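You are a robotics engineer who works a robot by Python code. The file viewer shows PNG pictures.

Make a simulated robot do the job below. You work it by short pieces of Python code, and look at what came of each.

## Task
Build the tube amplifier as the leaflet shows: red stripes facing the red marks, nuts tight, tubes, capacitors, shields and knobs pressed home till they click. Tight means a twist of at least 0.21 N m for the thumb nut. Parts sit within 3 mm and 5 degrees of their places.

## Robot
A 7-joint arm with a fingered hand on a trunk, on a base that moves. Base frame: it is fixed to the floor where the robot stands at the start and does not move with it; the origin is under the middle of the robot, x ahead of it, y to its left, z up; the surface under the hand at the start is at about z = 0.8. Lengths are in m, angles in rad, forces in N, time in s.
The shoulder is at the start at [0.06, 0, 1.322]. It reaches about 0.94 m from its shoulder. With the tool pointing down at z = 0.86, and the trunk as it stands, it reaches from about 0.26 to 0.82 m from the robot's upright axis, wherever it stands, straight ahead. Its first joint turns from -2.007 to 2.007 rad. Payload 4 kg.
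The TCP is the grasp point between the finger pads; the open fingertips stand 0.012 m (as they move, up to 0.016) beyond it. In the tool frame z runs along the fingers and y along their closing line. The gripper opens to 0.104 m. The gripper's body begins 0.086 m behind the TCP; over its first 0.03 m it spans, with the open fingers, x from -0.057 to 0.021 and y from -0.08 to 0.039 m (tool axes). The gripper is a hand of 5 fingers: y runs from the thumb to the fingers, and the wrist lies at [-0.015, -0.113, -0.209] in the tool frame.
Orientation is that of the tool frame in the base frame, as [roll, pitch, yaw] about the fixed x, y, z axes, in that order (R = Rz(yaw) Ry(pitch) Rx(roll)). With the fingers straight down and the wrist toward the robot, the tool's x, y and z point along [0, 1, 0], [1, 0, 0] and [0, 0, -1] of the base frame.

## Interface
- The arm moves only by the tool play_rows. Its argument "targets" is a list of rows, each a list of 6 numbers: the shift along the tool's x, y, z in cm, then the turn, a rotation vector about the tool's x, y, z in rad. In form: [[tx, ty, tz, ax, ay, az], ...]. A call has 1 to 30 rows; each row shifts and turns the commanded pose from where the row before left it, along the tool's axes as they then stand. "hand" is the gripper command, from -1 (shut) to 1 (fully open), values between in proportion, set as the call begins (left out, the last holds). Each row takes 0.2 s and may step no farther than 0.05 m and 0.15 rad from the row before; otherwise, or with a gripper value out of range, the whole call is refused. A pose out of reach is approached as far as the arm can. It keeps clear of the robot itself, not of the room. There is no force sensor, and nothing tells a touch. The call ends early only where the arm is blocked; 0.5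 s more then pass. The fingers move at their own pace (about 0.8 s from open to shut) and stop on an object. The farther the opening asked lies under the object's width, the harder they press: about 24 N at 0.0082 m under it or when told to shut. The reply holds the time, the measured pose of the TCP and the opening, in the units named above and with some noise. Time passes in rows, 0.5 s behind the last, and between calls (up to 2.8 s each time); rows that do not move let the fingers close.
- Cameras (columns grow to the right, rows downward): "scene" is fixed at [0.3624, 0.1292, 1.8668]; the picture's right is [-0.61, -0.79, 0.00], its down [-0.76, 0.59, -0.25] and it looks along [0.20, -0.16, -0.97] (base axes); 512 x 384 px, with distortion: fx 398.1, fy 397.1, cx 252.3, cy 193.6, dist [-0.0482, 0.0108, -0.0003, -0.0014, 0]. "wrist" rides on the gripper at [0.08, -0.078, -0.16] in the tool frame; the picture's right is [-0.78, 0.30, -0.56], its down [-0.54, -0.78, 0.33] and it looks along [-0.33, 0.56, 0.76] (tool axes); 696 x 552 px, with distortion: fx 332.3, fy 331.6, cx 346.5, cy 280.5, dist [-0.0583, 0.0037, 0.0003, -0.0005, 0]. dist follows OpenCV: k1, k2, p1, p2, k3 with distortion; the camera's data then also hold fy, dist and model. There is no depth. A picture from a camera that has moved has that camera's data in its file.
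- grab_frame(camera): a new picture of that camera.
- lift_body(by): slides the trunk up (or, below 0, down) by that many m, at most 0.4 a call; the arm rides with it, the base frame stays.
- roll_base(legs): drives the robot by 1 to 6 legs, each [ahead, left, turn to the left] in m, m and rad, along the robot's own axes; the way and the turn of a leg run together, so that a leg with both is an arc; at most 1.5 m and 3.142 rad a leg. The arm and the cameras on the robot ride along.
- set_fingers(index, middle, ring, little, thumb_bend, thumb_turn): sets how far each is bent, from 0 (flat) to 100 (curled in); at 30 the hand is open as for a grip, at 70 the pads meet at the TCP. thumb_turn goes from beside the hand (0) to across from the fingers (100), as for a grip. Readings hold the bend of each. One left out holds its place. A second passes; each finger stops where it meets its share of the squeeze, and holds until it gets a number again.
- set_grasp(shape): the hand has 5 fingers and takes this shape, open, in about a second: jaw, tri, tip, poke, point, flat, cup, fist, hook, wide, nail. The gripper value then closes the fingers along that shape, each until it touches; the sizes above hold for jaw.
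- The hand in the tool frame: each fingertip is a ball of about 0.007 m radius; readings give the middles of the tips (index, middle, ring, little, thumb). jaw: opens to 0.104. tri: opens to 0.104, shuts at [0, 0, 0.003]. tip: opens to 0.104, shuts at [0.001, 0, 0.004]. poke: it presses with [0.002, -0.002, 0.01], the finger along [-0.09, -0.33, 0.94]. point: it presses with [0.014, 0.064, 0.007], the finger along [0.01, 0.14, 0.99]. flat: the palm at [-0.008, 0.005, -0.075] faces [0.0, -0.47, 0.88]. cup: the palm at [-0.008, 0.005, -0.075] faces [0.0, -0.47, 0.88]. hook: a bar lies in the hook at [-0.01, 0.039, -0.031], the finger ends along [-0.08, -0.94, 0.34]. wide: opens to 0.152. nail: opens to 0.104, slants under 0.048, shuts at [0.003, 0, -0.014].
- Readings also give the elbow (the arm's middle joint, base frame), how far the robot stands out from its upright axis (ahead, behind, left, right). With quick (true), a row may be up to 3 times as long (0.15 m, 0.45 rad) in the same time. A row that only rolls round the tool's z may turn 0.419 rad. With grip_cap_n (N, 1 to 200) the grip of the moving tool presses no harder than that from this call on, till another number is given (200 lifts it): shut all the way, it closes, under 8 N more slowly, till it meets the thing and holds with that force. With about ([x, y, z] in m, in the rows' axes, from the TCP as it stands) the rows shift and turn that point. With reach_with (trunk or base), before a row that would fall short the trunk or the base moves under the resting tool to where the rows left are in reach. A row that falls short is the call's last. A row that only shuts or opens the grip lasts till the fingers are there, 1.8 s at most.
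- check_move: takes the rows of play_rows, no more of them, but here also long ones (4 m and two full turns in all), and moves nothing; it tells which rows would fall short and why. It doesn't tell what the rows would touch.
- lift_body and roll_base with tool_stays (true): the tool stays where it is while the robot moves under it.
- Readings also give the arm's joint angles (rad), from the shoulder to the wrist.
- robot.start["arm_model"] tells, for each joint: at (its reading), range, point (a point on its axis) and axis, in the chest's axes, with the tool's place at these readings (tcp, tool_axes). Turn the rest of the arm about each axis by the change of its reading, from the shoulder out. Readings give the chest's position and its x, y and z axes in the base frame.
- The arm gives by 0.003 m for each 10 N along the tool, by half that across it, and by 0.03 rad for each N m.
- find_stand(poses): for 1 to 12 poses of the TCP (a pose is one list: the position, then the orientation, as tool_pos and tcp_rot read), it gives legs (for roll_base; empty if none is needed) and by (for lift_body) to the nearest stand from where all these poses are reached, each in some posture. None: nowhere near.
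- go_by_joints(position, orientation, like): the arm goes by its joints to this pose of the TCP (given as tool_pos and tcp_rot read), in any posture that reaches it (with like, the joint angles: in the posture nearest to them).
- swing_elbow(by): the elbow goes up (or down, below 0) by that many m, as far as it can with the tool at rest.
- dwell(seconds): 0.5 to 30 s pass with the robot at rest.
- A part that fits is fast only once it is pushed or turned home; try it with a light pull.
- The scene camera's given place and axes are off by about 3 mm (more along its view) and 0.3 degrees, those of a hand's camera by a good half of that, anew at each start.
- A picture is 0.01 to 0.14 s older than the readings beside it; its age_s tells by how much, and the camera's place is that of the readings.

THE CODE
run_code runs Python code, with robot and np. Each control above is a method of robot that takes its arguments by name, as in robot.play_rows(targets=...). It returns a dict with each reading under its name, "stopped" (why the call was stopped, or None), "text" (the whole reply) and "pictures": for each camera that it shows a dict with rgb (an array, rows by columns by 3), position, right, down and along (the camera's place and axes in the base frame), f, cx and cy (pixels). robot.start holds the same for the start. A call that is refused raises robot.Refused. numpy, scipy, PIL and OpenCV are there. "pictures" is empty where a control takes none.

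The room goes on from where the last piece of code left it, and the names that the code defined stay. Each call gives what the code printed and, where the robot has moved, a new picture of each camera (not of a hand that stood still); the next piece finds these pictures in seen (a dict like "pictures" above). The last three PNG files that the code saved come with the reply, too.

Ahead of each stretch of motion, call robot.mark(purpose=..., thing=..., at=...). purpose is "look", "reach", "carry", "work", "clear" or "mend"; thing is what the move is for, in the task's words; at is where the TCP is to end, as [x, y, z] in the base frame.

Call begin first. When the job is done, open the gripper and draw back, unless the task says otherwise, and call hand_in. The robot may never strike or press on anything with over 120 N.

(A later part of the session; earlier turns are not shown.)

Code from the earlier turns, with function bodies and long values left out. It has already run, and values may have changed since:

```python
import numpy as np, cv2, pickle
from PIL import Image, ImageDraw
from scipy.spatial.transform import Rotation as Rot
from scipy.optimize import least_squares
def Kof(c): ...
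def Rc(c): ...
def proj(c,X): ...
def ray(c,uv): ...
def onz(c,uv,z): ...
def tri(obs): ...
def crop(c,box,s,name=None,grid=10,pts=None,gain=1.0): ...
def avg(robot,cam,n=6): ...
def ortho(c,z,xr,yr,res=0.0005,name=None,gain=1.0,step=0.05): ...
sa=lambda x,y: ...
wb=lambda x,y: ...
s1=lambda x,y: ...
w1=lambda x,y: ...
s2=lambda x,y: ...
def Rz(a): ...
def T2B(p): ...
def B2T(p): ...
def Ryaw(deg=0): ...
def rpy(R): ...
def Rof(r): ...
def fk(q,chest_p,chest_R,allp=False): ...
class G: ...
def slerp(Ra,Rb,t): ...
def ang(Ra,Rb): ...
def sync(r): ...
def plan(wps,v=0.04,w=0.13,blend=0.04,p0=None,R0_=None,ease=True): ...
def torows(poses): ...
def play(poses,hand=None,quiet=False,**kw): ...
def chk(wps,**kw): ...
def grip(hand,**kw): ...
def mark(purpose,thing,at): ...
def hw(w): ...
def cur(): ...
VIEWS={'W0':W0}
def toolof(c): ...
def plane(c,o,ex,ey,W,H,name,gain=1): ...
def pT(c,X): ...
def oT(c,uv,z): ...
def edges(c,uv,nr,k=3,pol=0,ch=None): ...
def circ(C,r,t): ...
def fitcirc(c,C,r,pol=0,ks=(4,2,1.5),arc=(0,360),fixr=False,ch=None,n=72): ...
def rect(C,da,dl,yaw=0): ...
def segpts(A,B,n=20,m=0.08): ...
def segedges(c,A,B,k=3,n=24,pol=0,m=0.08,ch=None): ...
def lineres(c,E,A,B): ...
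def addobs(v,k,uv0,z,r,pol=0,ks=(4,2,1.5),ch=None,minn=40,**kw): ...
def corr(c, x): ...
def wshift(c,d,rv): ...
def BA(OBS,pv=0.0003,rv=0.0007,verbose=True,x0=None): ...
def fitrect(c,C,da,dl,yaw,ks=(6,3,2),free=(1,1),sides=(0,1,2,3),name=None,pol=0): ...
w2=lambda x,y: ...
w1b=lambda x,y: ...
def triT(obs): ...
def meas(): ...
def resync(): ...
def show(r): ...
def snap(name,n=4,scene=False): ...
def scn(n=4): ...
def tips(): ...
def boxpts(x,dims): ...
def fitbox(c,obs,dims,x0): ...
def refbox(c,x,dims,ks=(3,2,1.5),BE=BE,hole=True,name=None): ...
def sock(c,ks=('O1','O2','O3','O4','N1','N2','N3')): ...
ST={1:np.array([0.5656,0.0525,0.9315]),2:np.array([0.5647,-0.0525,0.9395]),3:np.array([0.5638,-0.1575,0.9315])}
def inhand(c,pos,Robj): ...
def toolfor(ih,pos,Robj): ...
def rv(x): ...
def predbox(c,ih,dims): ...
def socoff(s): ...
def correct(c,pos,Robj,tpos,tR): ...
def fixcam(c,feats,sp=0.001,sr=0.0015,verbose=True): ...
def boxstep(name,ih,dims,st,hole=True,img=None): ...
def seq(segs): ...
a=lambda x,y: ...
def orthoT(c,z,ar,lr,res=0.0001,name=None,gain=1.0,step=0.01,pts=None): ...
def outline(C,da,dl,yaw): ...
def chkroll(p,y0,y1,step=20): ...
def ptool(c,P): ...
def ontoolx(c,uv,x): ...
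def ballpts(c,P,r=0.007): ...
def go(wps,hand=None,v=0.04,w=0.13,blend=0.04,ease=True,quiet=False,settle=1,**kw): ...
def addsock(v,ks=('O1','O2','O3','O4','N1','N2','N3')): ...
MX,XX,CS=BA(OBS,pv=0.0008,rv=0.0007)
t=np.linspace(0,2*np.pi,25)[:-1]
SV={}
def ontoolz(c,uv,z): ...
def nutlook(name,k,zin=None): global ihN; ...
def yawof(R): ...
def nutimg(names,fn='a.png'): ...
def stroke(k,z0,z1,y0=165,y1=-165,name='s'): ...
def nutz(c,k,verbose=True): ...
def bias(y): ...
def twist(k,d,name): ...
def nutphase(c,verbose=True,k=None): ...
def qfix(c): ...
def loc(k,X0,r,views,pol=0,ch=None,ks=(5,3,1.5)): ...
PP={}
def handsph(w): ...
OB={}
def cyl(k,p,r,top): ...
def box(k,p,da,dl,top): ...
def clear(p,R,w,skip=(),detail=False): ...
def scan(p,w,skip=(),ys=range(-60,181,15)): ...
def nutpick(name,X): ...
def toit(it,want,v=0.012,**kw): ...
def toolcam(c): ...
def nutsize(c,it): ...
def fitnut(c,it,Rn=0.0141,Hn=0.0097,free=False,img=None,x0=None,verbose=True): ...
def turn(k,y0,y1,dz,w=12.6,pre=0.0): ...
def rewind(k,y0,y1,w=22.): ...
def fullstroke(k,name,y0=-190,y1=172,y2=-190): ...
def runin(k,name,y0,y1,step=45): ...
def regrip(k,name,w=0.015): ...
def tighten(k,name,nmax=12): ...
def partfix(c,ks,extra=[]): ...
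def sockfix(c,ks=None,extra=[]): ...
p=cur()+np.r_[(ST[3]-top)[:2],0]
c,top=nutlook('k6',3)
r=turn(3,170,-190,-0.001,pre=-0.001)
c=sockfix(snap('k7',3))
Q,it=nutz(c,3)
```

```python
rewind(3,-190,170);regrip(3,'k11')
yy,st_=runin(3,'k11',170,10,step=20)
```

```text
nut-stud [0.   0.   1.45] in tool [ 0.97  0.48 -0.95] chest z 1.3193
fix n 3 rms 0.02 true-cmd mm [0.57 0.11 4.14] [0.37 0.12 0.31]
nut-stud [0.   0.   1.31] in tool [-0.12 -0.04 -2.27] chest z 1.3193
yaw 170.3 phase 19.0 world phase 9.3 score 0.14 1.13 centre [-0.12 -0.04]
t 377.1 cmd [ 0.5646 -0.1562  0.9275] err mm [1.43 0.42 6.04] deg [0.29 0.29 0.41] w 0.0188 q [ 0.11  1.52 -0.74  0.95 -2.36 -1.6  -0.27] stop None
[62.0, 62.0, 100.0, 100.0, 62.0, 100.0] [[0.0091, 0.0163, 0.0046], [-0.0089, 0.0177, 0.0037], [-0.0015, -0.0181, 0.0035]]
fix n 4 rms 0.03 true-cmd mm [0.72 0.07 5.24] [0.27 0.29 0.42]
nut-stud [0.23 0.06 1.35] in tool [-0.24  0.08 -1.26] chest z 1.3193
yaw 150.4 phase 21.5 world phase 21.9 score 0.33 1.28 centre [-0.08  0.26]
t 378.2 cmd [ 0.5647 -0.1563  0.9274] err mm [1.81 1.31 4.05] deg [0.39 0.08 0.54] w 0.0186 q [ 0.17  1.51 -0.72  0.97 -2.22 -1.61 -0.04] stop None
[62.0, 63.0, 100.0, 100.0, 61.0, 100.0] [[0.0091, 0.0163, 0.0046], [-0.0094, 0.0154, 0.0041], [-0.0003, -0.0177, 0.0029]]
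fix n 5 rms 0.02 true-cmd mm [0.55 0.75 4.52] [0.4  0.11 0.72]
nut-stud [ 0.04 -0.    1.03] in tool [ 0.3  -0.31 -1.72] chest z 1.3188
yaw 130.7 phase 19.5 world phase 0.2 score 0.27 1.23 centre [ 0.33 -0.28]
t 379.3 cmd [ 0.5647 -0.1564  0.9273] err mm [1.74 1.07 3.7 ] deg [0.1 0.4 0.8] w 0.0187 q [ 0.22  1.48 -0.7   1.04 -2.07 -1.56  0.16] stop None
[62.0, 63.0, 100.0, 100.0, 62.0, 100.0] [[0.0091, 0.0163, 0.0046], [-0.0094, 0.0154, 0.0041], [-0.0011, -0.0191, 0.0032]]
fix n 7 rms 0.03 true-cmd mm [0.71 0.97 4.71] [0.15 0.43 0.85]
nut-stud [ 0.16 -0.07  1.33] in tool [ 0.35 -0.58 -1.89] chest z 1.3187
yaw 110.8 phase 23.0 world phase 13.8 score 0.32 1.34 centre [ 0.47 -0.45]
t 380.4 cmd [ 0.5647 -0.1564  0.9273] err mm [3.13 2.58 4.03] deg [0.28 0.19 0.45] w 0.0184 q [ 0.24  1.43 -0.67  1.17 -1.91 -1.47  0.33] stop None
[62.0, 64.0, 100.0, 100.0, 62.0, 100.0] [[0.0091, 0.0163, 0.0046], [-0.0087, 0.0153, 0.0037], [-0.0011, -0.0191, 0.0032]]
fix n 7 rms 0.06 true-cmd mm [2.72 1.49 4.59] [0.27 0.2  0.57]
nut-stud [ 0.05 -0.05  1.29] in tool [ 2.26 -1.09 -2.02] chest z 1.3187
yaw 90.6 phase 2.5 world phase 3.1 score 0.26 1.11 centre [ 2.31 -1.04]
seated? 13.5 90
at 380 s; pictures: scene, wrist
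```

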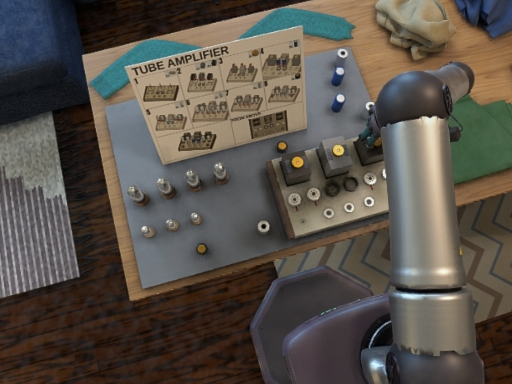

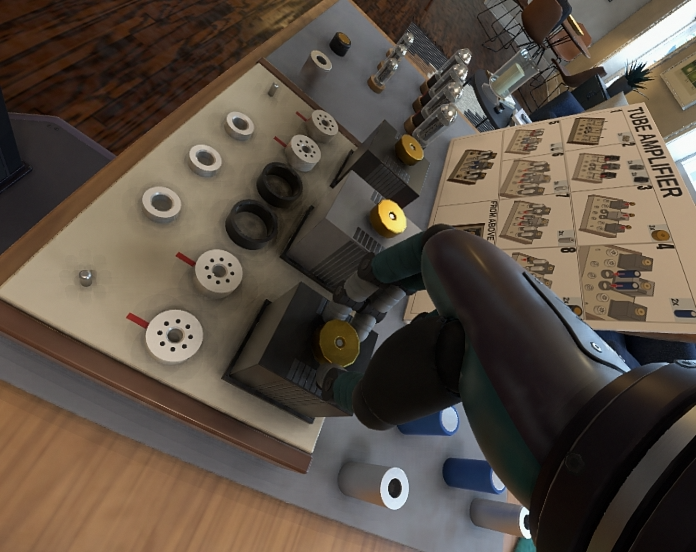

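```python
r=grip(hw(0.036),quiet=True);regrip(3,'k12',0.008);tighten(3,'k12',4)
```

```text
nut-stud [ 0.09 -0.09  1.54] in tool [ 1.84 -0.65 -2.16] chest z 1.3188
fix n 7 rms 0.05 true-cmd mm [4.29 1.89 4.53] [ 0.29 -0.05  0.27]
nut-stud [-0.02  0.02  1.33] in tool [ 2.54 -0.48 -1.97] chest z 1.3191
yaw 90.3 phase 3.0 world phase 3.3 score 0.3 1.29 centre [ 2.53 -0.5 ]
nut-stud [ 0.   -0.    1.43] in tool [ 2.27 -0.61 -2.08] chest z 1.3191
yaw 90.3 phase 2.5 world phase 2.8 score 0.32 1.21 centre [ 2.28 -0.61]
yaw 82 nut moved 1.2 wind 0.57 thumb [-0.0032, -0.0179, 0.0023] w 0.0159
yaw 74 nut moved -0.3 wind 0.86 thumb [-0.0011, -0.018, 0.0028] w 0.0159
yaw 66 nut moved 3.8 wind 1.06 thumb [-0.0006, -0.0174, 0.0026] w 0.0158
yaw 58 nut moved 6.2 wind 0.83 thumb [0.0001, -0.0171, 0.0029] w 0.0155
at 387 s; pictures: scene, wrist
```

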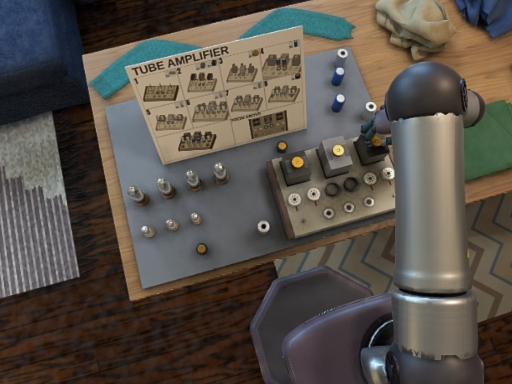

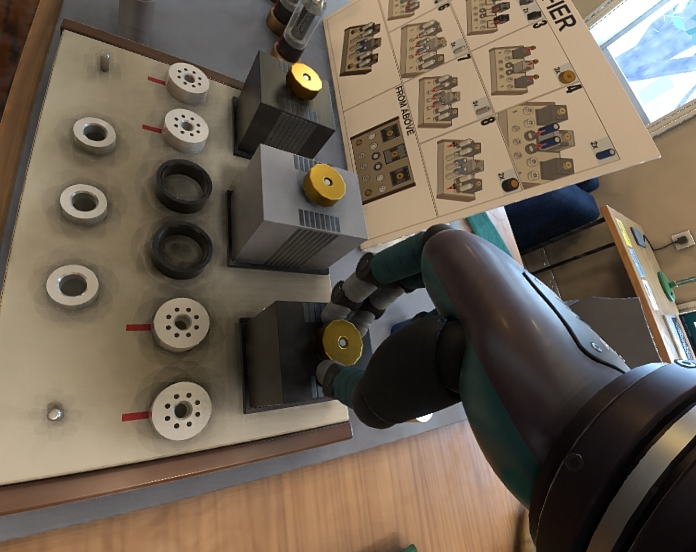

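```python
def tighten2(k,name,nmax):
    c=qfix(snap(name+'t',2));wp=(nutphase(c,False)+yawof(c['tool'][1]))%30;still=0
    for i in range(nmax):
        ax=G.p+G.R@np.r_[G.it[:2],0];D=Rz(np.radians(-8))
        r=play([(ax+D@(G.p-ax),D@G.R)],quiet=True);c=qfix(snap(name+'t%d'%i,2))
        w2_=(nutphase(c,False)+yawof(c['tool'][1]))%30;mv=(wp-w2_+11)%30-11;wp=w2_
        wind=np.degrees(Rot.from_matrix(c['tool'][1]@G.R.T).as_rotvec()[2]);th=r['fingertips'][4]
        print('yaw',round(yawof(G.R)),'nut moved',round(mv,1),'wind',round(wind,2),'thumb',th,'w',r['gripper_width'])
        if mv<2.5 or abs(th[0])>0.0045 or th[1]>-0.014: break
tighten2(3,'k13',3)
```

```text
yaw 50 nut moved 3.5 wind 1.33 thumb [-0.0003, -0.0164, 0.0033] w 0.0155
yaw 42 nut moved -2.7 wind 1.0 thumb [0.0137, 0.0045, -0.0046] w 0.013
at 388 s; pictures: scene, wrist
```

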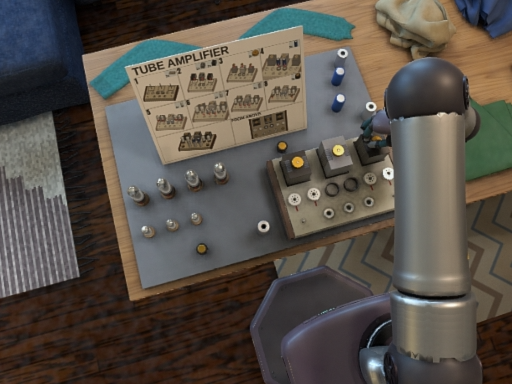

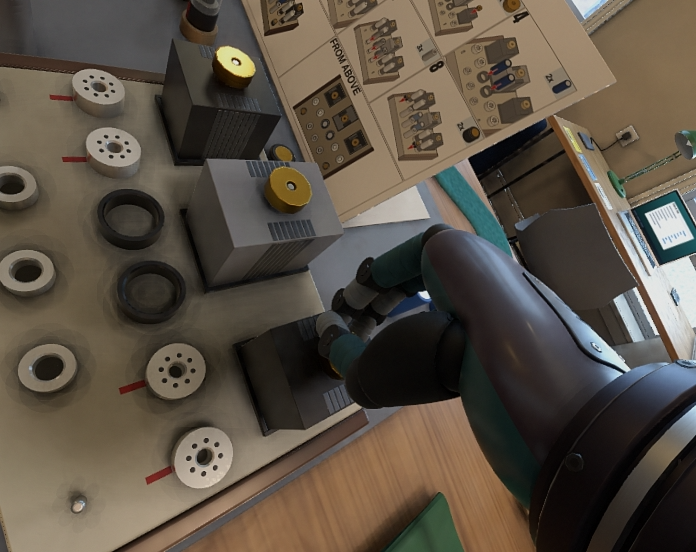

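```python
for v in['k12t3','m13t7','m11s1','g7','m10c','k2','k1']: SV[v]=qfix(VIEWS[v])
CC={1:np.r_[0.5*(XX['O2']+XX['O3'])[:2]+[0.0002,0.026],0.869],2:np.r_[0.5*(XX['O2']+XX['O3'])[:2]-[0.0002,0.026],0.869]};print(CC)
ims=[]
for v in['k12t3','m13t7','g7']:
    ims.append(np.array(orthoT(SV[v],0.869,(0.465,0.515),(-0.101,0.0),res=0.0001,gain=2.5,pts=np.vstack([circ(CC[k],r_,np.linspace(0,6.28,40)) for k in CC for r_ in(0.015,0.018)])))[:500,:1005])
Image.fromarray(np.vstack(ims)).save('a.png')
crop(VIEWS['k2'],(190,130,400,430),4,'b.png',gain=1.5,grid=20,pts=np.vstack([pT(partfix(VIEWS['k2'],['capA','capB']),circ(PP[k]-[0,0,h],0.014,t)) for k in('capA','capB') for h in(0,0.06)]))
```

```text
{1: array([ 0.4902, -0.0243,  0.869 ]), 2: array([ 0.4898, -0.0763,  0.869 ])}
capA [ 0.4 -1.7  0. ] 0.011
capB [ 0.8 -2.2  0. ] 0.0112
fix n 2 rms 0.04 true-cmd mm [2.   0.98 1.07] [-0.18 -0.33  0.25]
capA [ 0.4 -1.7  0. ] 0.011
capB [ 0.8 -2.2  0. ] 0.0112
fix n 2 rms 0.04 true-cmd mm [2.   0.98 1.07] [-0.18 -0.33  0.25]
capA [ 0.4 -1.7  0. ] 0.011
capB [ 0.8 -2.2  0. ] 0.0112
fix n 2 rms 0.04 true-cmd mm [2.   0.98 1.07] [-0.18 -0.33  0.25]
capA [ 0.4 -1.7  0. ] 0.011
capB [ 0.8 -2.2  0. ] 0.0112
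fix n 2 rms 0.04 true-cmd mm [2.   0.98 1.07] [-0.18 -0.33  0.25]
at 388 s; pictures: a.png, b.png
```

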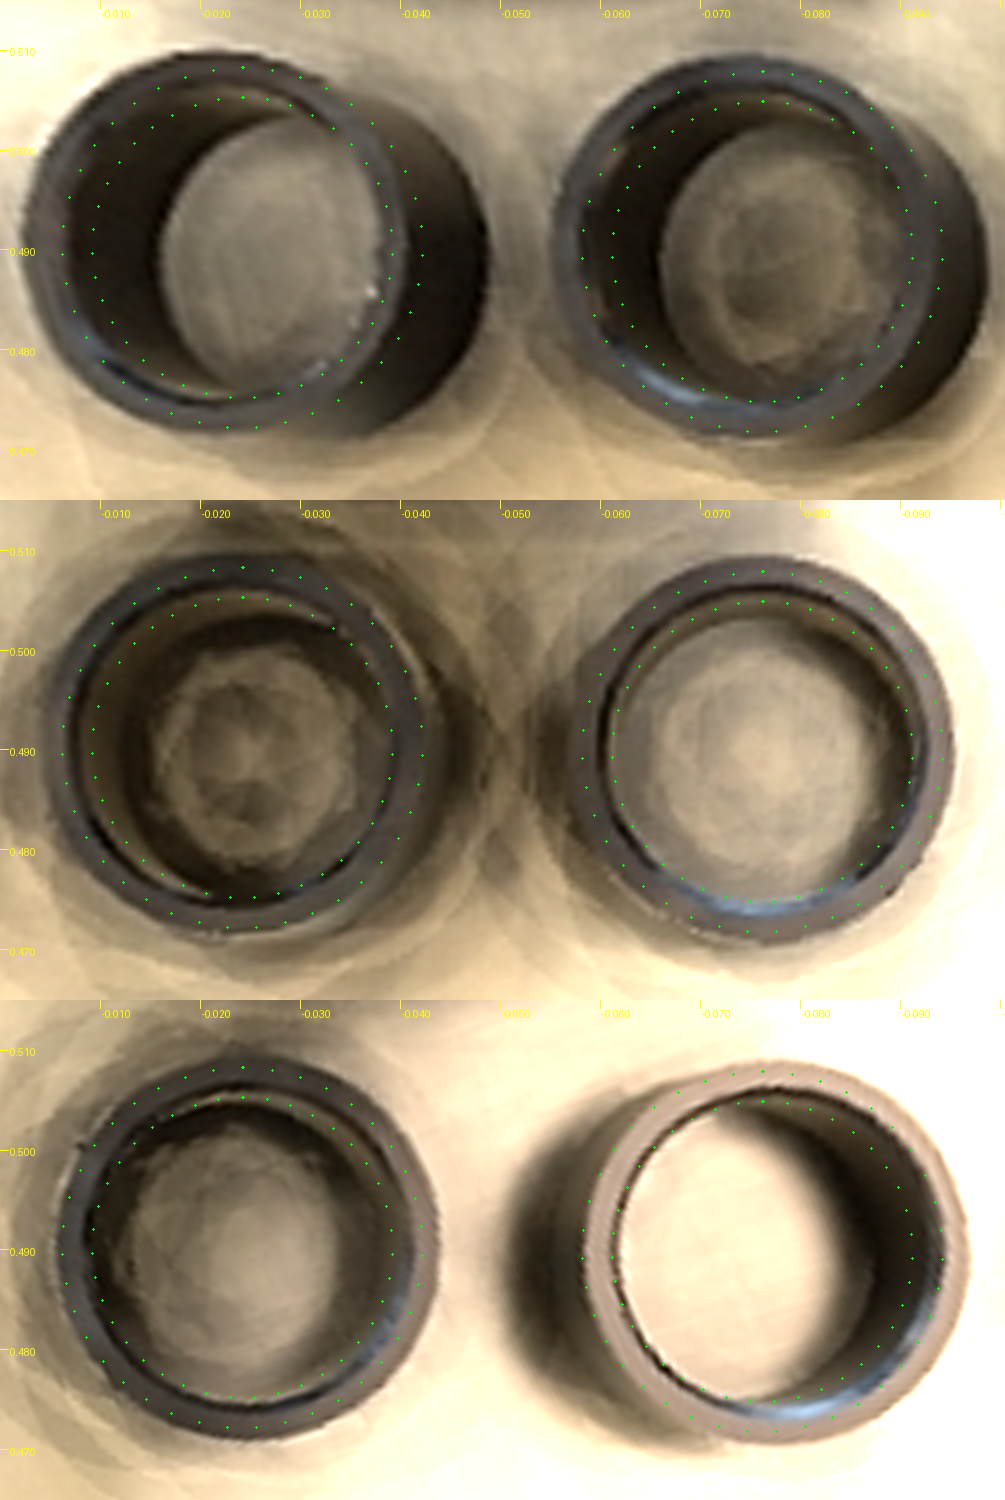

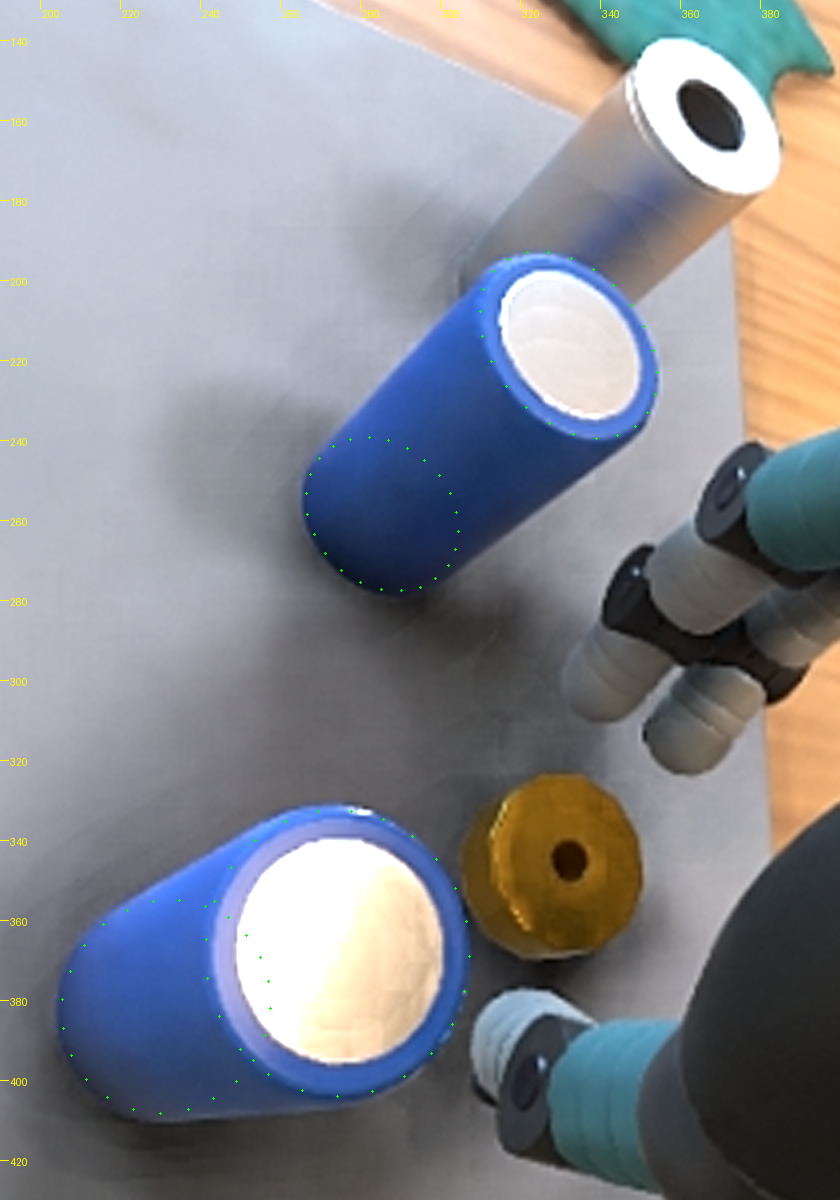

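```python
for k in CC: CC[k][2]=0.874
for v in['k12t3','m13t7','g7']:
    print(v,[ (np.round((lambda f:(f['C']-CC[k])*1e3)(fitcirc(SV[v],CC[k],0.0187,0,(2,1.5),arc=(-60,60) if v!='k12t3' else (0,150),fixr=True)),2)) for k in CC])
lib5=r'''
def revpts(model,x,cam):
    """x: origin(3), tilt(2). model items in object axes (z up). returns list of (pts, outward dirs, item)"""
    R=rv([x[3],x[4],0]);o=x[:3];cl=R.T@(cam-o);az=np.arctan2(cl[1],cl[0]);dist=np.hypot(cl[0],cl[1]);out=[]
    for it in model:
        if it[0]=='sil':
            _,h0,h1,r=it[:4];al=np.arccos(min(r/dist,1))
            for s in(1,-1):
                u=np.array([np.cos(az+s*al),np.sin(az+s*al),0]);hs=np.linspace(h0,h1,max(4,int(abs(h1-h0)/0.0012)))
                P=r*u+hs[:,None]*np.array([0,0,1.]);out.append((o+P@R.T,o+(P+[0,0,1e-4])@R.T,o+(P+1e-4*u)@R.T,it))
        elif it[0]=='dome':
            _,h,r=it[:3];v=cl-[0,0,h];L=np.linalg.norm(v);v/=L;e1=np.cross([0,0,1],v);e1/=np.linalg.norm(e1);e2=np.cross(v,e1);a=np.radians(np.linspace(15,165,26));rr=r*np.sqrt(1-(r/L)**2)
            f=lambda a,q:np.array([0,0,h])+v*r*r/L+q*(np.outer(np.cos(a),e1)+np.outer(np.sin(a),e2))
            out.append((o+f(a,rr)@R.T,o+f(a+.01,rr)@R.T,o+f(a,rr+1e-4)@R.T,it))
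        else:
            mode,h,r=it[:3];al=np.arccos(min(r/dist,1))
            a={'all':np.linspace(0,2*np.pi,48,endpoint=False),'near':np.linspace(-al+.1,al-.1,26),'far':np.linspace(al+.1,2*np.pi-al-.1,28)}[mode]+az
            f=lambda a,q:np.c_[q*np.cos(a),q*np.sin(a),np.full(len(a),h)]
            out.append((o+f(a,r)@R.T,o+f(a+.01,r)@R.T,o+f(a,r+1e-4)@R.T,it))
    return out
def occl(c,Q,w,grow=0.0012):
    """true where the hand model hides table-frame points Q"""
    p,R=c['tool'];H=handsph(w)[:90];C=B2T(p+H[:,:3]@R.T);o=B2T(c['position']);d=Q-o;L=np.linalg.norm(d,axis=1);d=d/L[:,None]
    s=d@(C-o).T;dist=np.sqrt(np.maximum(((C-o)**2).sum(1)[None]-s*s,0))
    return ((dist<H[:,3]+grow)&(s<L[:,None]+0.004)).any(1)
def fitrev(c,model,x0,sig=(0.004,0.004,0.004,0.15,0.15),ks=(4,2.5,1.5,1.5),w=None,img=None,box=None,gain=1.5,xprior=None,verbose=True,mask=None):
    x=np.array(x0,float);xp=x.copy() if xprior is None else np.array(xprior);cam=B2T(c['position'])
    for k in ks:
        S=[]
        for P,Pt,Pn,it in revpts(model,x,cam):
            uv=pT(c,P);tg=pT(c,Pt)-uv;nr=np.stack([tg[:,1],-tg[:,0]],1);nr/=np.linalg.norm(nr,axis=1,keepdims=True);nr*=np.sign(((pT(c,Pn)-uv)*nr).sum(1))[:,None]
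            opt=it[-1] if isinstance(it[-1],dict) else {}
            E,g=edges(c,uv,nr,k,opt.get('pol',0),opt.get('ch'));m=g>opt.get('g',1.5)
            if w is not None: m&=~occl(c,P,w)
            if mask is not None: m&=mask(P)
            S.append((E,nr,m,opt.get('w',1.)))
        def f(y,split=False):
            res=[((pT(c,P[0])-E)*nr).sum(1)[m]*wt/0.25 for P,(E,nr,m,wt) in zip(revpts(model,y,cam),S)]
            if split: return res
            r_=np.concatenate(res);r_=np.sign(r_)*np.sqrt(2.0*np.log1p(r_**2/2.0))*0.5
            return np.r_[r_,(y-xp)/sig]
        o=least_squares(f,x,x_scale=[1e-3]*3+[.02]*2);x=o.x
    sd=np.sqrt(np.diag(np.linalg.inv(o.jac.T@o.jac)))
    if verbose: print('fit',x[:3],'tilt',np.round(np.degrees(x[3:]),2),'sd',np.round(sd*[1e3,1e3,1e3,57,57],2),'res',[(len(r_),round(float(np.median(r_))*0.25,2)) for r_ in f(x,True) if len(r_)])
    if img:
        pts=np.vstack([pT(c,P[0]) for P in revpts(model,x,cam)]);lo=pts.min(0)-14;hi=pts.max(0)+14
        s=min(10,900/max(hi-lo));im=crop(c,(lo[0],lo[1],hi[0],hi[1]),s,gain=gain,pts=pts);d=ImageDraw.Draw(im)
        for E,nr,m,wt in S:
            for e in E[m]: u,v=(e-lo.astype(int))*s;d.ellipse([u-1,v-1,u+1,v+1],fill=(255,0,0))
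        if isinstance(img,str): im.save(img)
        else: img.append(im)
    return x
def montage(ims,name):
    W=sum(i.width for i in ims);H=max(i.height for i in ims);M=Image.new('RGB',(W,H));x=0
    for i in ims: M.paste(i,(x,0));x+=i.width
    M.save(name)
def xR(x): return rv([x[3],x[4],0])
def predx(c,ih):
    p,R=c['tool'];u=B2T(R@ih[1][:,2]);a=np.cross([0,0,1],u);return np.r_[B2T(p+R@ih[0]),a[0],a[1]]
'''
exec(lib5)
BL=dict(pol=-1,ch=(-1,0,1),g=1.0)
CAP=[('all',0.060,0.0111,dict(pol=-1,ch=(1,0,0))),('sil',0.002,0.056,0.0142,BL),('near',0.0,0.0142,BL),('far',0.0595,0.0141,BL)]
ims=[ims[0]][:0];ims=[None][:0]
L=[0];L.clear()
c=SV['k2']=partfix(VIEWS['k2'],['capA','capB']);c1=partfix(VIEWS['k1'],['capA','capB'])
class Lst(list):
    def __bool__(s): return True
ims=Lst()
for cc in(c,c1):
    for k in('capA','capB'): fitrev(cc,CAP,np.r_[PP[k][:2],0.809,0,0],img=ims)
montage([i.resize((i.width//2,i.height//2)) for i in ims],'a.png')
scan(np.r_[PP['capA'][:2],0.859],0.046,['capA']);scan(np.r_[PP['capB'][:2],0.859],0.046,['capA','capB'])
scan(np.r_[CC[1][:2],0.908],0.04);scan(np.r_[CC[2][:2],0.908],0.04)
cyl('C1',CC[1],0.0142,0.918);scan(np.r_[CC[2][:2],0.908],0.038);del OB['C1']
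cyl('C2',CC[2],0.0142,0.918);scan(np.r_[CC[1][:2],0.908],0.038);del OB['C2']
```

```text
k12t3 [array([-0.15, -0.48,  0.  ]), array([-0.2, -0.2,  0. ])]
m13t7 [array([-0.02, -0.08,  0.  ]), array([ 0.  , -0.02,  0.  ])]
g7 [array([0.2 , 0.09, 0.  ]), array([0.21, 0.45, 0.  ])]
capA [ 0.4 -1.7  0. ] 0.011
capB [ 0.8 -2.2  0. ] 0.0112
fix n 2 rms 0.04 true-cmd mm [2.   0.98 1.07] [-0.18 -0.33  0.25]
capA [-1.1 -0.3  0. ] 0.0109
capB [-1.2 -0.6  0. ] 0.0111
fix n 2 rms 0.04 true-cmd mm [ 2.9  -0.53  1.89] [-0.12 -0.34  0.24]
fit [ 0.7307 -0.1295  0.8118] tilt [2.12 1.25] sd [0.11 0.22 0.26 0.26 0.12] res [(46, 0.48), (45, -0.13), (45, -0.11), (6, 1.52), (28, -0.05)]
fit [ 0.8107 -0.1587  0.8144] tilt [-2.07 -3.  ] sd [0.16 0.12 0.29 0.16 0.18] res [(39, -0.19), (45, 0.04), (45, 0.02), (26, -0.08), (28, 0.01)]
fit [ 0.7318 -0.1313  0.8144] tilt [-0.26  0.12] sd [0.08 0.09 0.48 0.15 0.1 ] res [(41, 0.89), (45, -0.85), (45, -0.11), (26, 0.08), (28, -0.05)]
fit [ 0.8112 -0.159   0.8138] tilt [-0.6  -0.79] sd [0.21 0.16 0.54 0.19 0.22] res [(48, 0.38), (45, -0.28), (45, -0.2), (26, 0.11), (28, 0.01)]
[ 0.732 -0.133  0.859] 0.046 -60:11 leaflet | -45:27 capB | -30:26 capB | -15:26 capB | 0:26 capB | 15:29 capB | 30:30 shB | 45:24 shB | 60:22 shB | 75:26 shB | 90:33 shB | 105:42 shB | 120:37 capB | 135:28 capB | 150:23 capB | 165:22 capB | 180:25 capB
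[ 0.814 -0.161  0.859] 0.046 -60:-12 leaflet | -45:-17 leaflet | -30:-2 leaflet | -15:0 shC | 0:2 shC | 15:9 shC | 30:18 shC | 45:24 shC | 60:27 shC | 75:28 shC | 90:30 shC | 105:20 shC | 120:10 shC | 135:2 shC | 150:-2 shC | 165:-0 shC | 180:6 shC
[ 0.49  -0.024  0.908] 0.04 -60:2 T2 | -45:-4 T2 | -30:-7 T2 | -15:-8 T2 | 0:-7 T2 | 15:-8 T2 | 30:-2 T2 | 45:7 T2 | 60:12 T2 | 75:13 T2 | 90:15 T2 | 105:15 T2 | 120:6 T2 | 135:-2 T2 | 150:-8 T2 | 165:-11 T2 | 180:-11 T2
[ 0.49  -0.076  0.908] 0.04 -60:15 T2 | -45:7 T2 | -30:-2 T2 | -15:-8 T2 | 0:-7 T2 | 15:-8 T2 | 30:-7 T2 | 45:-4 T2 | 60:2 T2 | 75:10 T2 | 90:13 T2 | 105:16 T2 | 120:17 T2 | 135:14 T2 | 150:5 T2 | 165:-4 T2 | 180:-11 T2
[ 0.49  -0.076  0.908] 0.038 -60:5 C1 | -45:6 T2 | -30:-2 T2 | -15:-7 T2 | 0:-6 T2 | 15:-7 T2 | 30:-6 T2 | 45:-3 T2 | 60:-1 C1 | 75:-4 C1 | 90:-1 C1 | 105:-4 C1 | 120:-1 C1 | 135:6 C1 | 150:5 T2 | 165:-5 T2 | 180:-11 T2
[ 0.49  -0.024  0.908] 0.038 -60:-1 C2 | -45:-3 T2 | -30:-6 T2 | -15:-8 T2 | 0:-7 T2 | 15:-8 T2 | 30:-2 T2 | 45:7 T2 | 60:4 C2 | 75:-2 C2 | 90:-5 C2 | 105:-2 C2 | 120:5 C2 | 135:-1 T2 | 150:-7 T2 | 165:-10 T2 | 180:-11 T2
at 388 s; pictures: a.png
```

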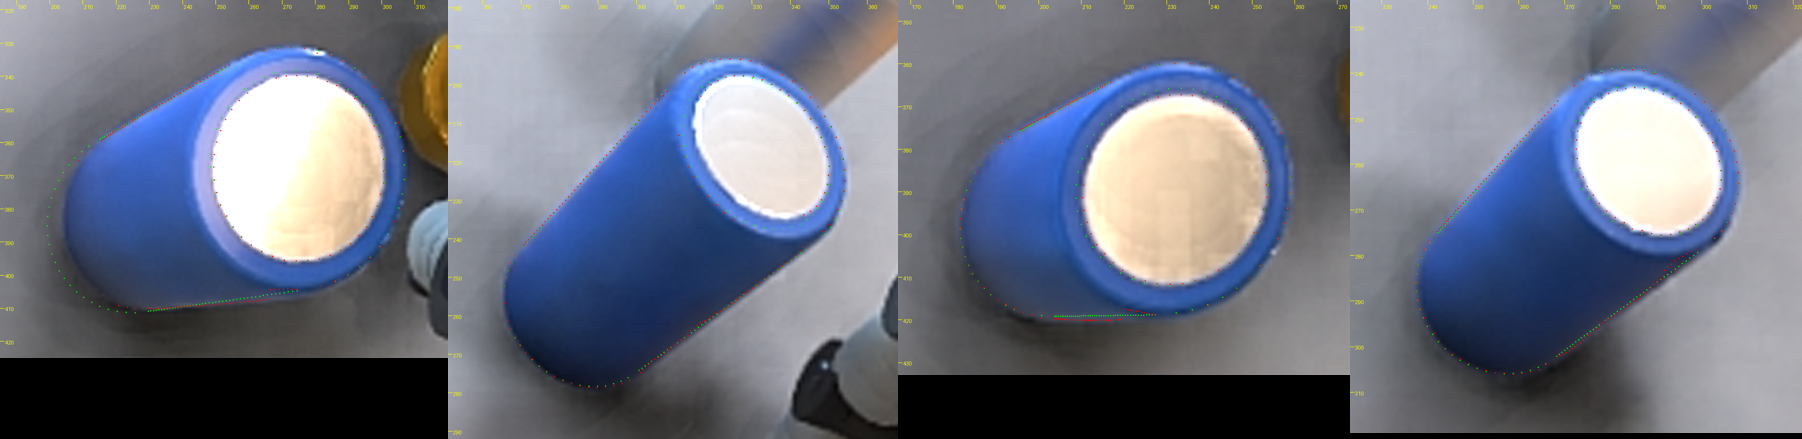

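```python
mark('clear','third thumb nut',(ST[3][0],ST[3][1],0.96))
p=cur()
r=play(seq([(p+[0,0,0.018],None,0.008)]),hand=hw(0.03),quiet=True)
G.p=G.p+T2B((0.001,0.0,0.004))
ca=PP['capA'];mark('reach','capacitor',(ca[0],ca[1],0.861))
chk([((0.60,-0.15,0.985),Ryaw(55)),((ca[0],ca[1],0.96),Ryaw(90)),((ca[0],ca[1],0.861),Ryaw(90))])
print([clear((ca[0],ca[1],z),Ryaw(90),0.046,['capA']) for z in(0.96,0.9,0.861)])
```

```text
would fall short: row 3 (row 3: joint 4 at its end (1 is at the shoulder); short by 0.073 m and 0.0 rad; the last pose is in reach with the trunk moved by -0.1 m; with reach_with the robot looks for a place from which the rows are in reach)
fingertips at the last pose, as now bent (base frame): [[0.633, -0.37, 0.858], [0.649, -0.377, 0.858], [0.654, -0.41, 0.917], [0.665, -0.415, 0.924], [0.625, -0.417, 0.859]]
[(np.float64(0.06871902800848877), 'leaflet'), (np.float64(0.0483389995467997), 'shB'), (np.float64(0.03314368894579274), 'shB')]
at 389 s; pictures: scene, wrist
```

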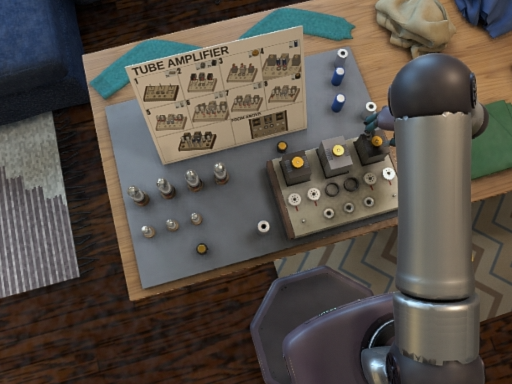

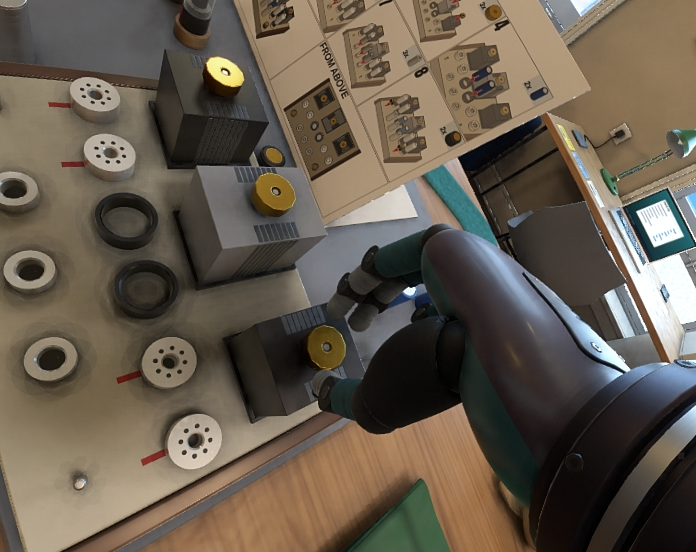

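```python
cb=PP['capB']
chk([((0.60,-0.15,0.985),Ryaw(35)),((ca[0],ca[1],0.96),Ryaw(20)),((ca[0],ca[1],0.861),Ryaw(20)),((cb[0],cb[1],0.96),Ryaw(22)),((cb[0],cb[1],0.861),Ryaw(22))])
print([clear((ca[0],ca[1],z),Ryaw(20),0.046,['capA']) for z in(0.96,0.9,0.861)])
p=cur()
r=go([((p[0]+0.01,p[1],0.98),Ryaw(38)),((ca[0],ca[1],0.965),Ryaw(20)),((ca[0],ca[1],0.895),Ryaw(20))],hand=hw(0.048),settle=2)
def toploc(name,X,r_,pol,ch=None,ks=(7,4,2,1.5)):
    c=snap(name,3);f=fitcirc(c,X,r_,pol,ks,ch=ch);it=c['tool'][1].T@(T2B(f['C'])-c['tool'][0]);print('top',f['C'],round(f['r'],4),f['n'],'in tool',it*1e3);return c,f['C'],it
c,C,it=toploc('ca1',ca,0.0111,-1,(1,0,0))
```

```text
every row is in reach
fingertips at the last pose, as now bent (base frame): [[0.721, -0.441, 0.858], [0.721, -0.458, 0.858], [0.692, -0.475, 0.917], [0.691, -0.487, 0.924], [0.675, -0.451, 0.859]]
[(np.float64(0.07463255943852398), 'leaflet'), (np.float64(0.04399569969926908), 'capB'), (np.float64(0.03186213533809958), 'capB')]
t 391.8 cmd [ 0.732 -0.133  0.895] err mm [0.7  3.15 1.46] deg [-0.06 -0.12  0.55] w 0.0462 q [ 0.14  1.46 -0.54  1.13 -1.35 -0.79  1.2 ] stop None
top [ 0.7326 -0.1329  0.8691] 0.011 72 in tool [-2.7761 -1.2557 27.4029]
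at 392 s; pictures: scene, wrist
```

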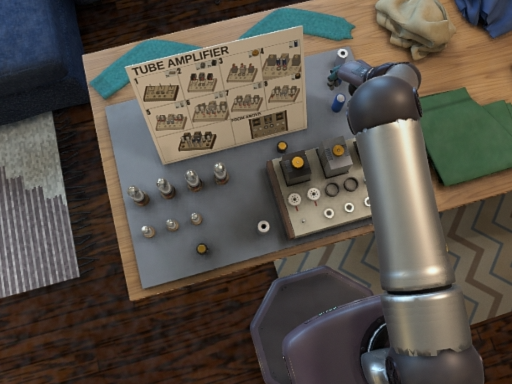

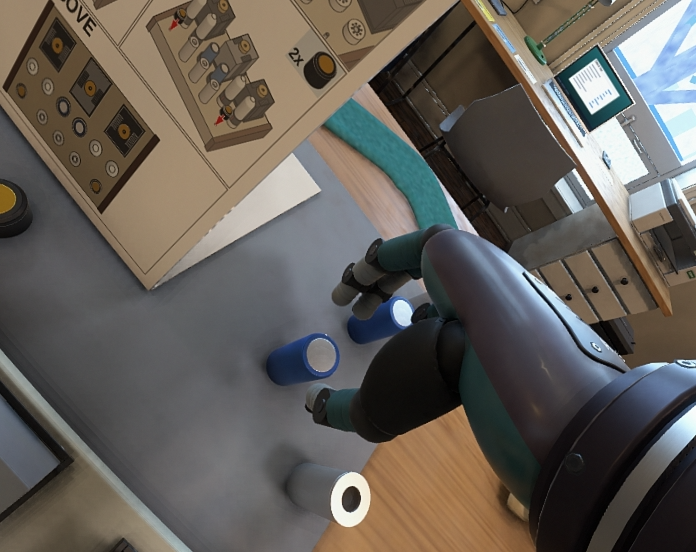

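```python
r=toit(it,(0.0005,0.0007,-0.008),v=0.013)
c,C,it=toploc('ca2',ca,0.0111,-1,(1,0,0))
def calib(c,model,x,w=None,fitxy=True):
    """radii that make the model match an upright part at a known height"""
    model=[list(m) for m in model];cam=B2T(c['position'])
    for rep in range(3):
        res={}
        for P,Pt,Pn,it in revpts(model,x,cam):
            uv=pT(c,P);tg=pT(c,Pt)-uv;nr=np.stack([tg[:,1],-tg[:,0]],1);nr/=np.linalg.norm(nr,axis=1,keepdims=True);dn=((pT(c,Pn)-uv)*nr).sum(1);nr*=np.sign(dn)[:,None]
            opt=it[-1] if isinstance(it[-1],dict) else {};E,g=edges(c,uv,nr,2.5 if rep==0 else 1.5,opt.get('pol',0),opt.get('ch'));m=g>opt.get('g',1.5)
            if w is not None: m&=~occl(c,P,w)
            if m.sum()>3: res.setdefault(id(it),[]).append(np.median((((E-uv)*nr).sum(1)/np.abs(dn)*1e-4)[m]))
        for it in model:
            if id(it) in res: it[3 if it[0]=='sil' else 2]+=np.mean(res[id(it)])
    print('radii',[(m[0],round(m[3 if m[0]=='sil' else 2]*1e3,2)) for m in model]);return model
x0=np.r_[C[:2],C[2]-0.06,0,0];CAPc=calib(c,CAP,x0,0.046);x=fitrev(c,CAPc,x0,w=0.046,img='a.png')
```

```text
t 393.4 cmd [ 0.7313 -0.1367  0.8596] err mm [2.49 2.35 0.08] deg [ 0.03 -0.11  0.56] w 0.0462 q [ 0.17  1.56 -0.52  1.04 -1.33 -0.77  1.18] stop None
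top [ 0.7327 -0.1336  0.8691] 0.0111 72 in tool [ 1.1311 -0.7151 -9.3883]
radii [('all', np.float64(11.07)), ('sil', np.float64(14.89)), ('near', np.float64(14.57)), ('far', np.float64(14.22))]
fit [ 0.7328 -0.1336  0.809 ] tilt [-0.01 -0.02] sd [0.16 0.09 0.3  0.11 0.15] res [(48, -0.01), (45, -0.0), (45, -0.02), (26, -0.08), (28, 0.02)]
at 393 s; pictures: scene, wrist, a.png
```

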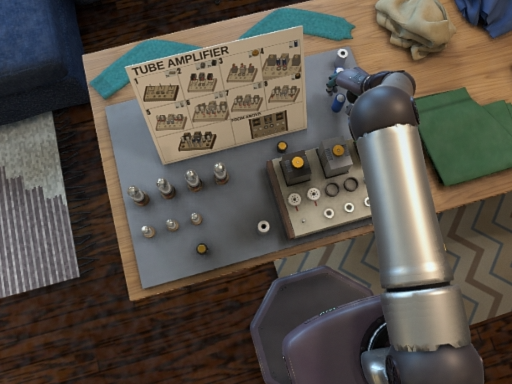

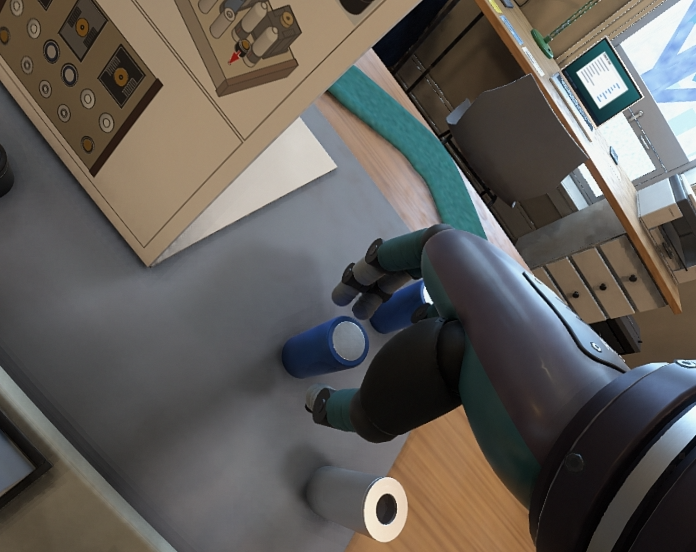

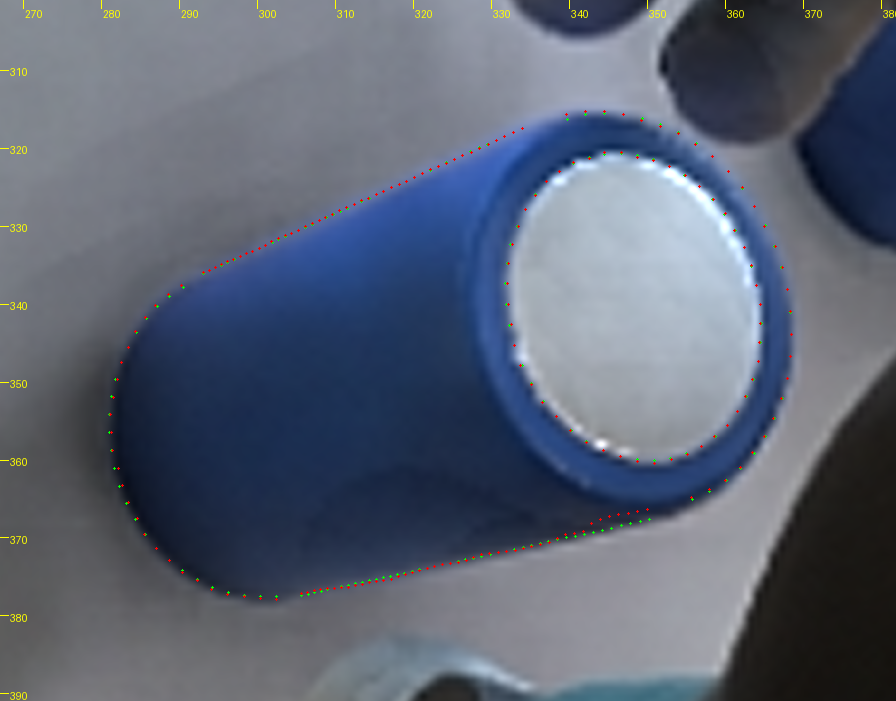

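```python
r=grip(hw(0.016));tips();c=snap('ca3',3);x=fitrev(c,CAPc,x0,w=0.026);ih=inhand(c,x[:3],xR(x));print(ih[0]*1e3);del OB['capA']
mark('carry','capacitor',(CC[2][0],CC[2][1],0.908))
p=cur();poses=[(T2B(p+[0,0,z]),G.R) for z in(0.004,0.014)]
ps=plan([(T2B((p[0],p[1],1.012)),Ryaw(25)),(T2B((CC[2][0],CC[2][1],1.012)),Ryaw(100)),(T2B((CC[2][0],CC[2][1],0.945)),Ryaw(100))],v=0.038,blend=0.045,p0=poses[-1][0])
r=play(poses+ps+ps[-1:]*2);tips()
def look(name,model,ih,w,target,img='a.png',sig=(0.002,0.002,0.001,0.08,0.08),ks=(4,2.5,1.5,1.5),**kw):
    c=sockfix(snap(name,3));x=fitrev(c,model,predx(c,ih),sig=sig,w=w,img=img,ks=ks,**kw);ih2=inhand(c,x[:3],xR(x))
    print('in hand',np.round(ih2[0]*1e3,2),'was',np.round(ih[0]*1e3,2),'| off target mm',np.round((x[:3]-target)*1e3,2));return c,x,ih2
c,x,ih=look('ca4',CAPc,ih,0.026,CC[2])
```

```text
t 394.8 cmd [ 0.7313 -0.1367  0.8596] err mm [ 2.42  2.22 -0.23] deg [ 0.04 -0.11  0.56] w 0.0212 q [ 0.17  1.56 -0.52  1.04 -1.33 -0.77  1.18] stop None
[61.0, 62.0, 100.0, 100.0, 62.0, 100.0] [[0.0098, 0.0189, 0.0034], [-0.0083, 0.0186, 0.0028], [-0.0001, -0.0174, 0.0019]]
fit [ 0.7339 -0.1342  0.8094] tilt [-1.59  1.36] sd [0.19 0.1  0.34 0.11 0.16] res [(48, 0.03), (11, 0.38), (45, -0.04), (26, -0.1), (28, 0.02)]
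[ 0.2414  0.181  49.9566]
t 399.2 cmd [ 0.4898 -0.0763  0.945 ] err mm [-0.65  0.96  2.05] deg [0.12 0.03 0.41] w 0.022 q [ 0.1   1.25 -0.59  1.6  -2.01 -1.31  0.07] stop None
[61.0, 62.0, 100.0, 100.0, 62.0, 100.0] [[0.0092, 0.0195, 0.0044], [-0.0089, 0.0181, 0.0032], [-0.0001, -0.0174, 0.0019]]
fix n 5 rms 0.04 true-cmd mm [-0.76  0.29  1.4 ] [0.11 0.03 0.53]
fit [ 0.4895 -0.0764  0.8969] tilt [-1.87 -1.3 ] sd [0.11 0.16 0.31 0.14 0.12] res [(48, 0.03), (10, 0.05), (45, -0.03), (26, -0.01), (28, -0.04)]
in hand [-0.34 -0.57 49.52] was [ 0.24  0.18 49.96] | off target mm [-0.35 -0.11 22.89]
at 399 s; pictures: scene, wrist, a.png
```

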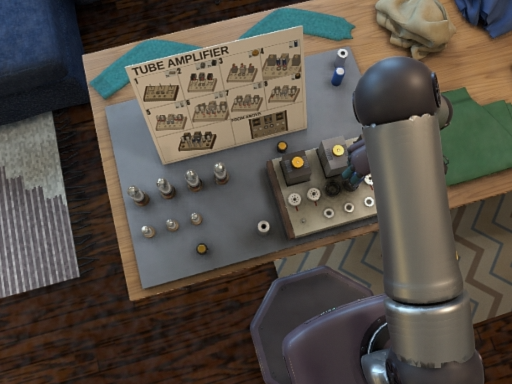

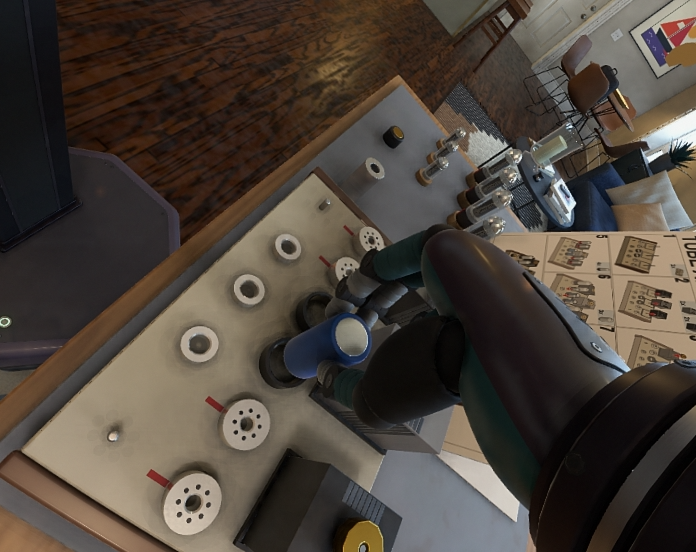

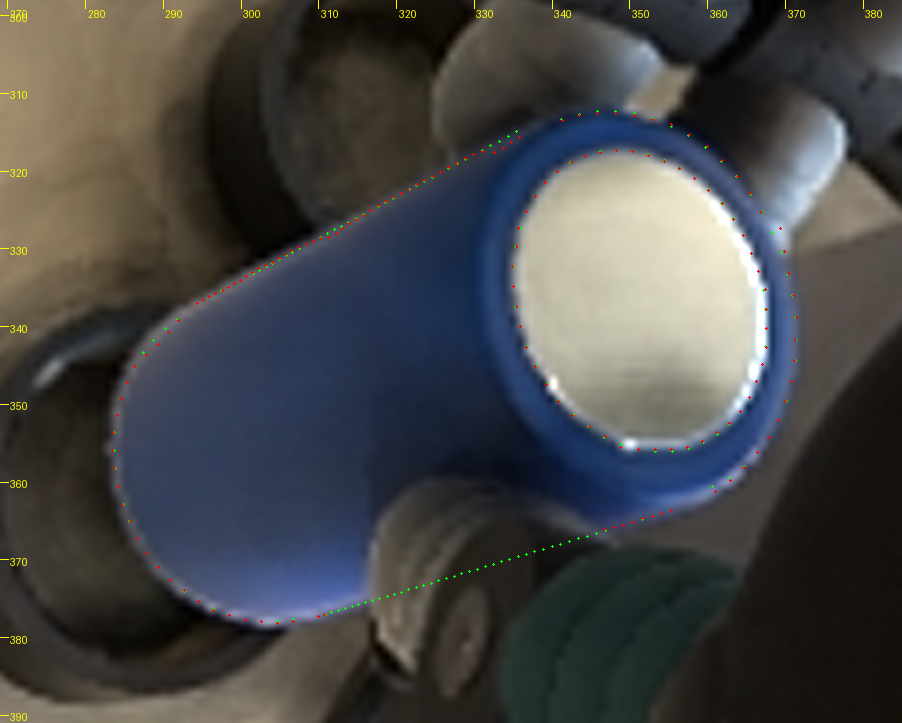

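```python
import inspect
p,R=correct(c,x[:3],xR(x),CC[2]+[0,0,0.002],np.eye(3))
print(p,cur())
go([(p,R)],v=0.012,settle=2)
c,x,ih=look('ca5',CAPc,ih,0.026,CC[2])
```

```text
[ 0.4913 -0.0777  0.9241] [ 0.4898 -0.0763  0.945 ]
t 400.6 cmd [ 0.4913 -0.0777  0.9241] err mm [ 1.19 -0.73  0.81] deg [ 0.05 -0.08  0.45] w 0.022 q [ 0.14  1.32 -0.57  1.52 -2.   -1.34  0.09] stop None
fix n 6 rms 0.04 true-cmd mm [ 0.31 -0.29  0.99] [ 0.15 -0.08  0.55]
fit [ 0.4909 -0.0769  0.8756] tilt [-0.01 -0.08] sd [0.12 0.16 0.31 0.14 0.13] res [(48, -0.0), (10, 0.05), (45, 0.03), (26, -0.02), (28, -0.03)]
in hand [-0.27 -0.64 49.45] was [-0.34 -0.57 49.52] | off target mm [ 1.07 -0.6   1.63]
at 401 s; pictures: scene, wrist, a.png
```

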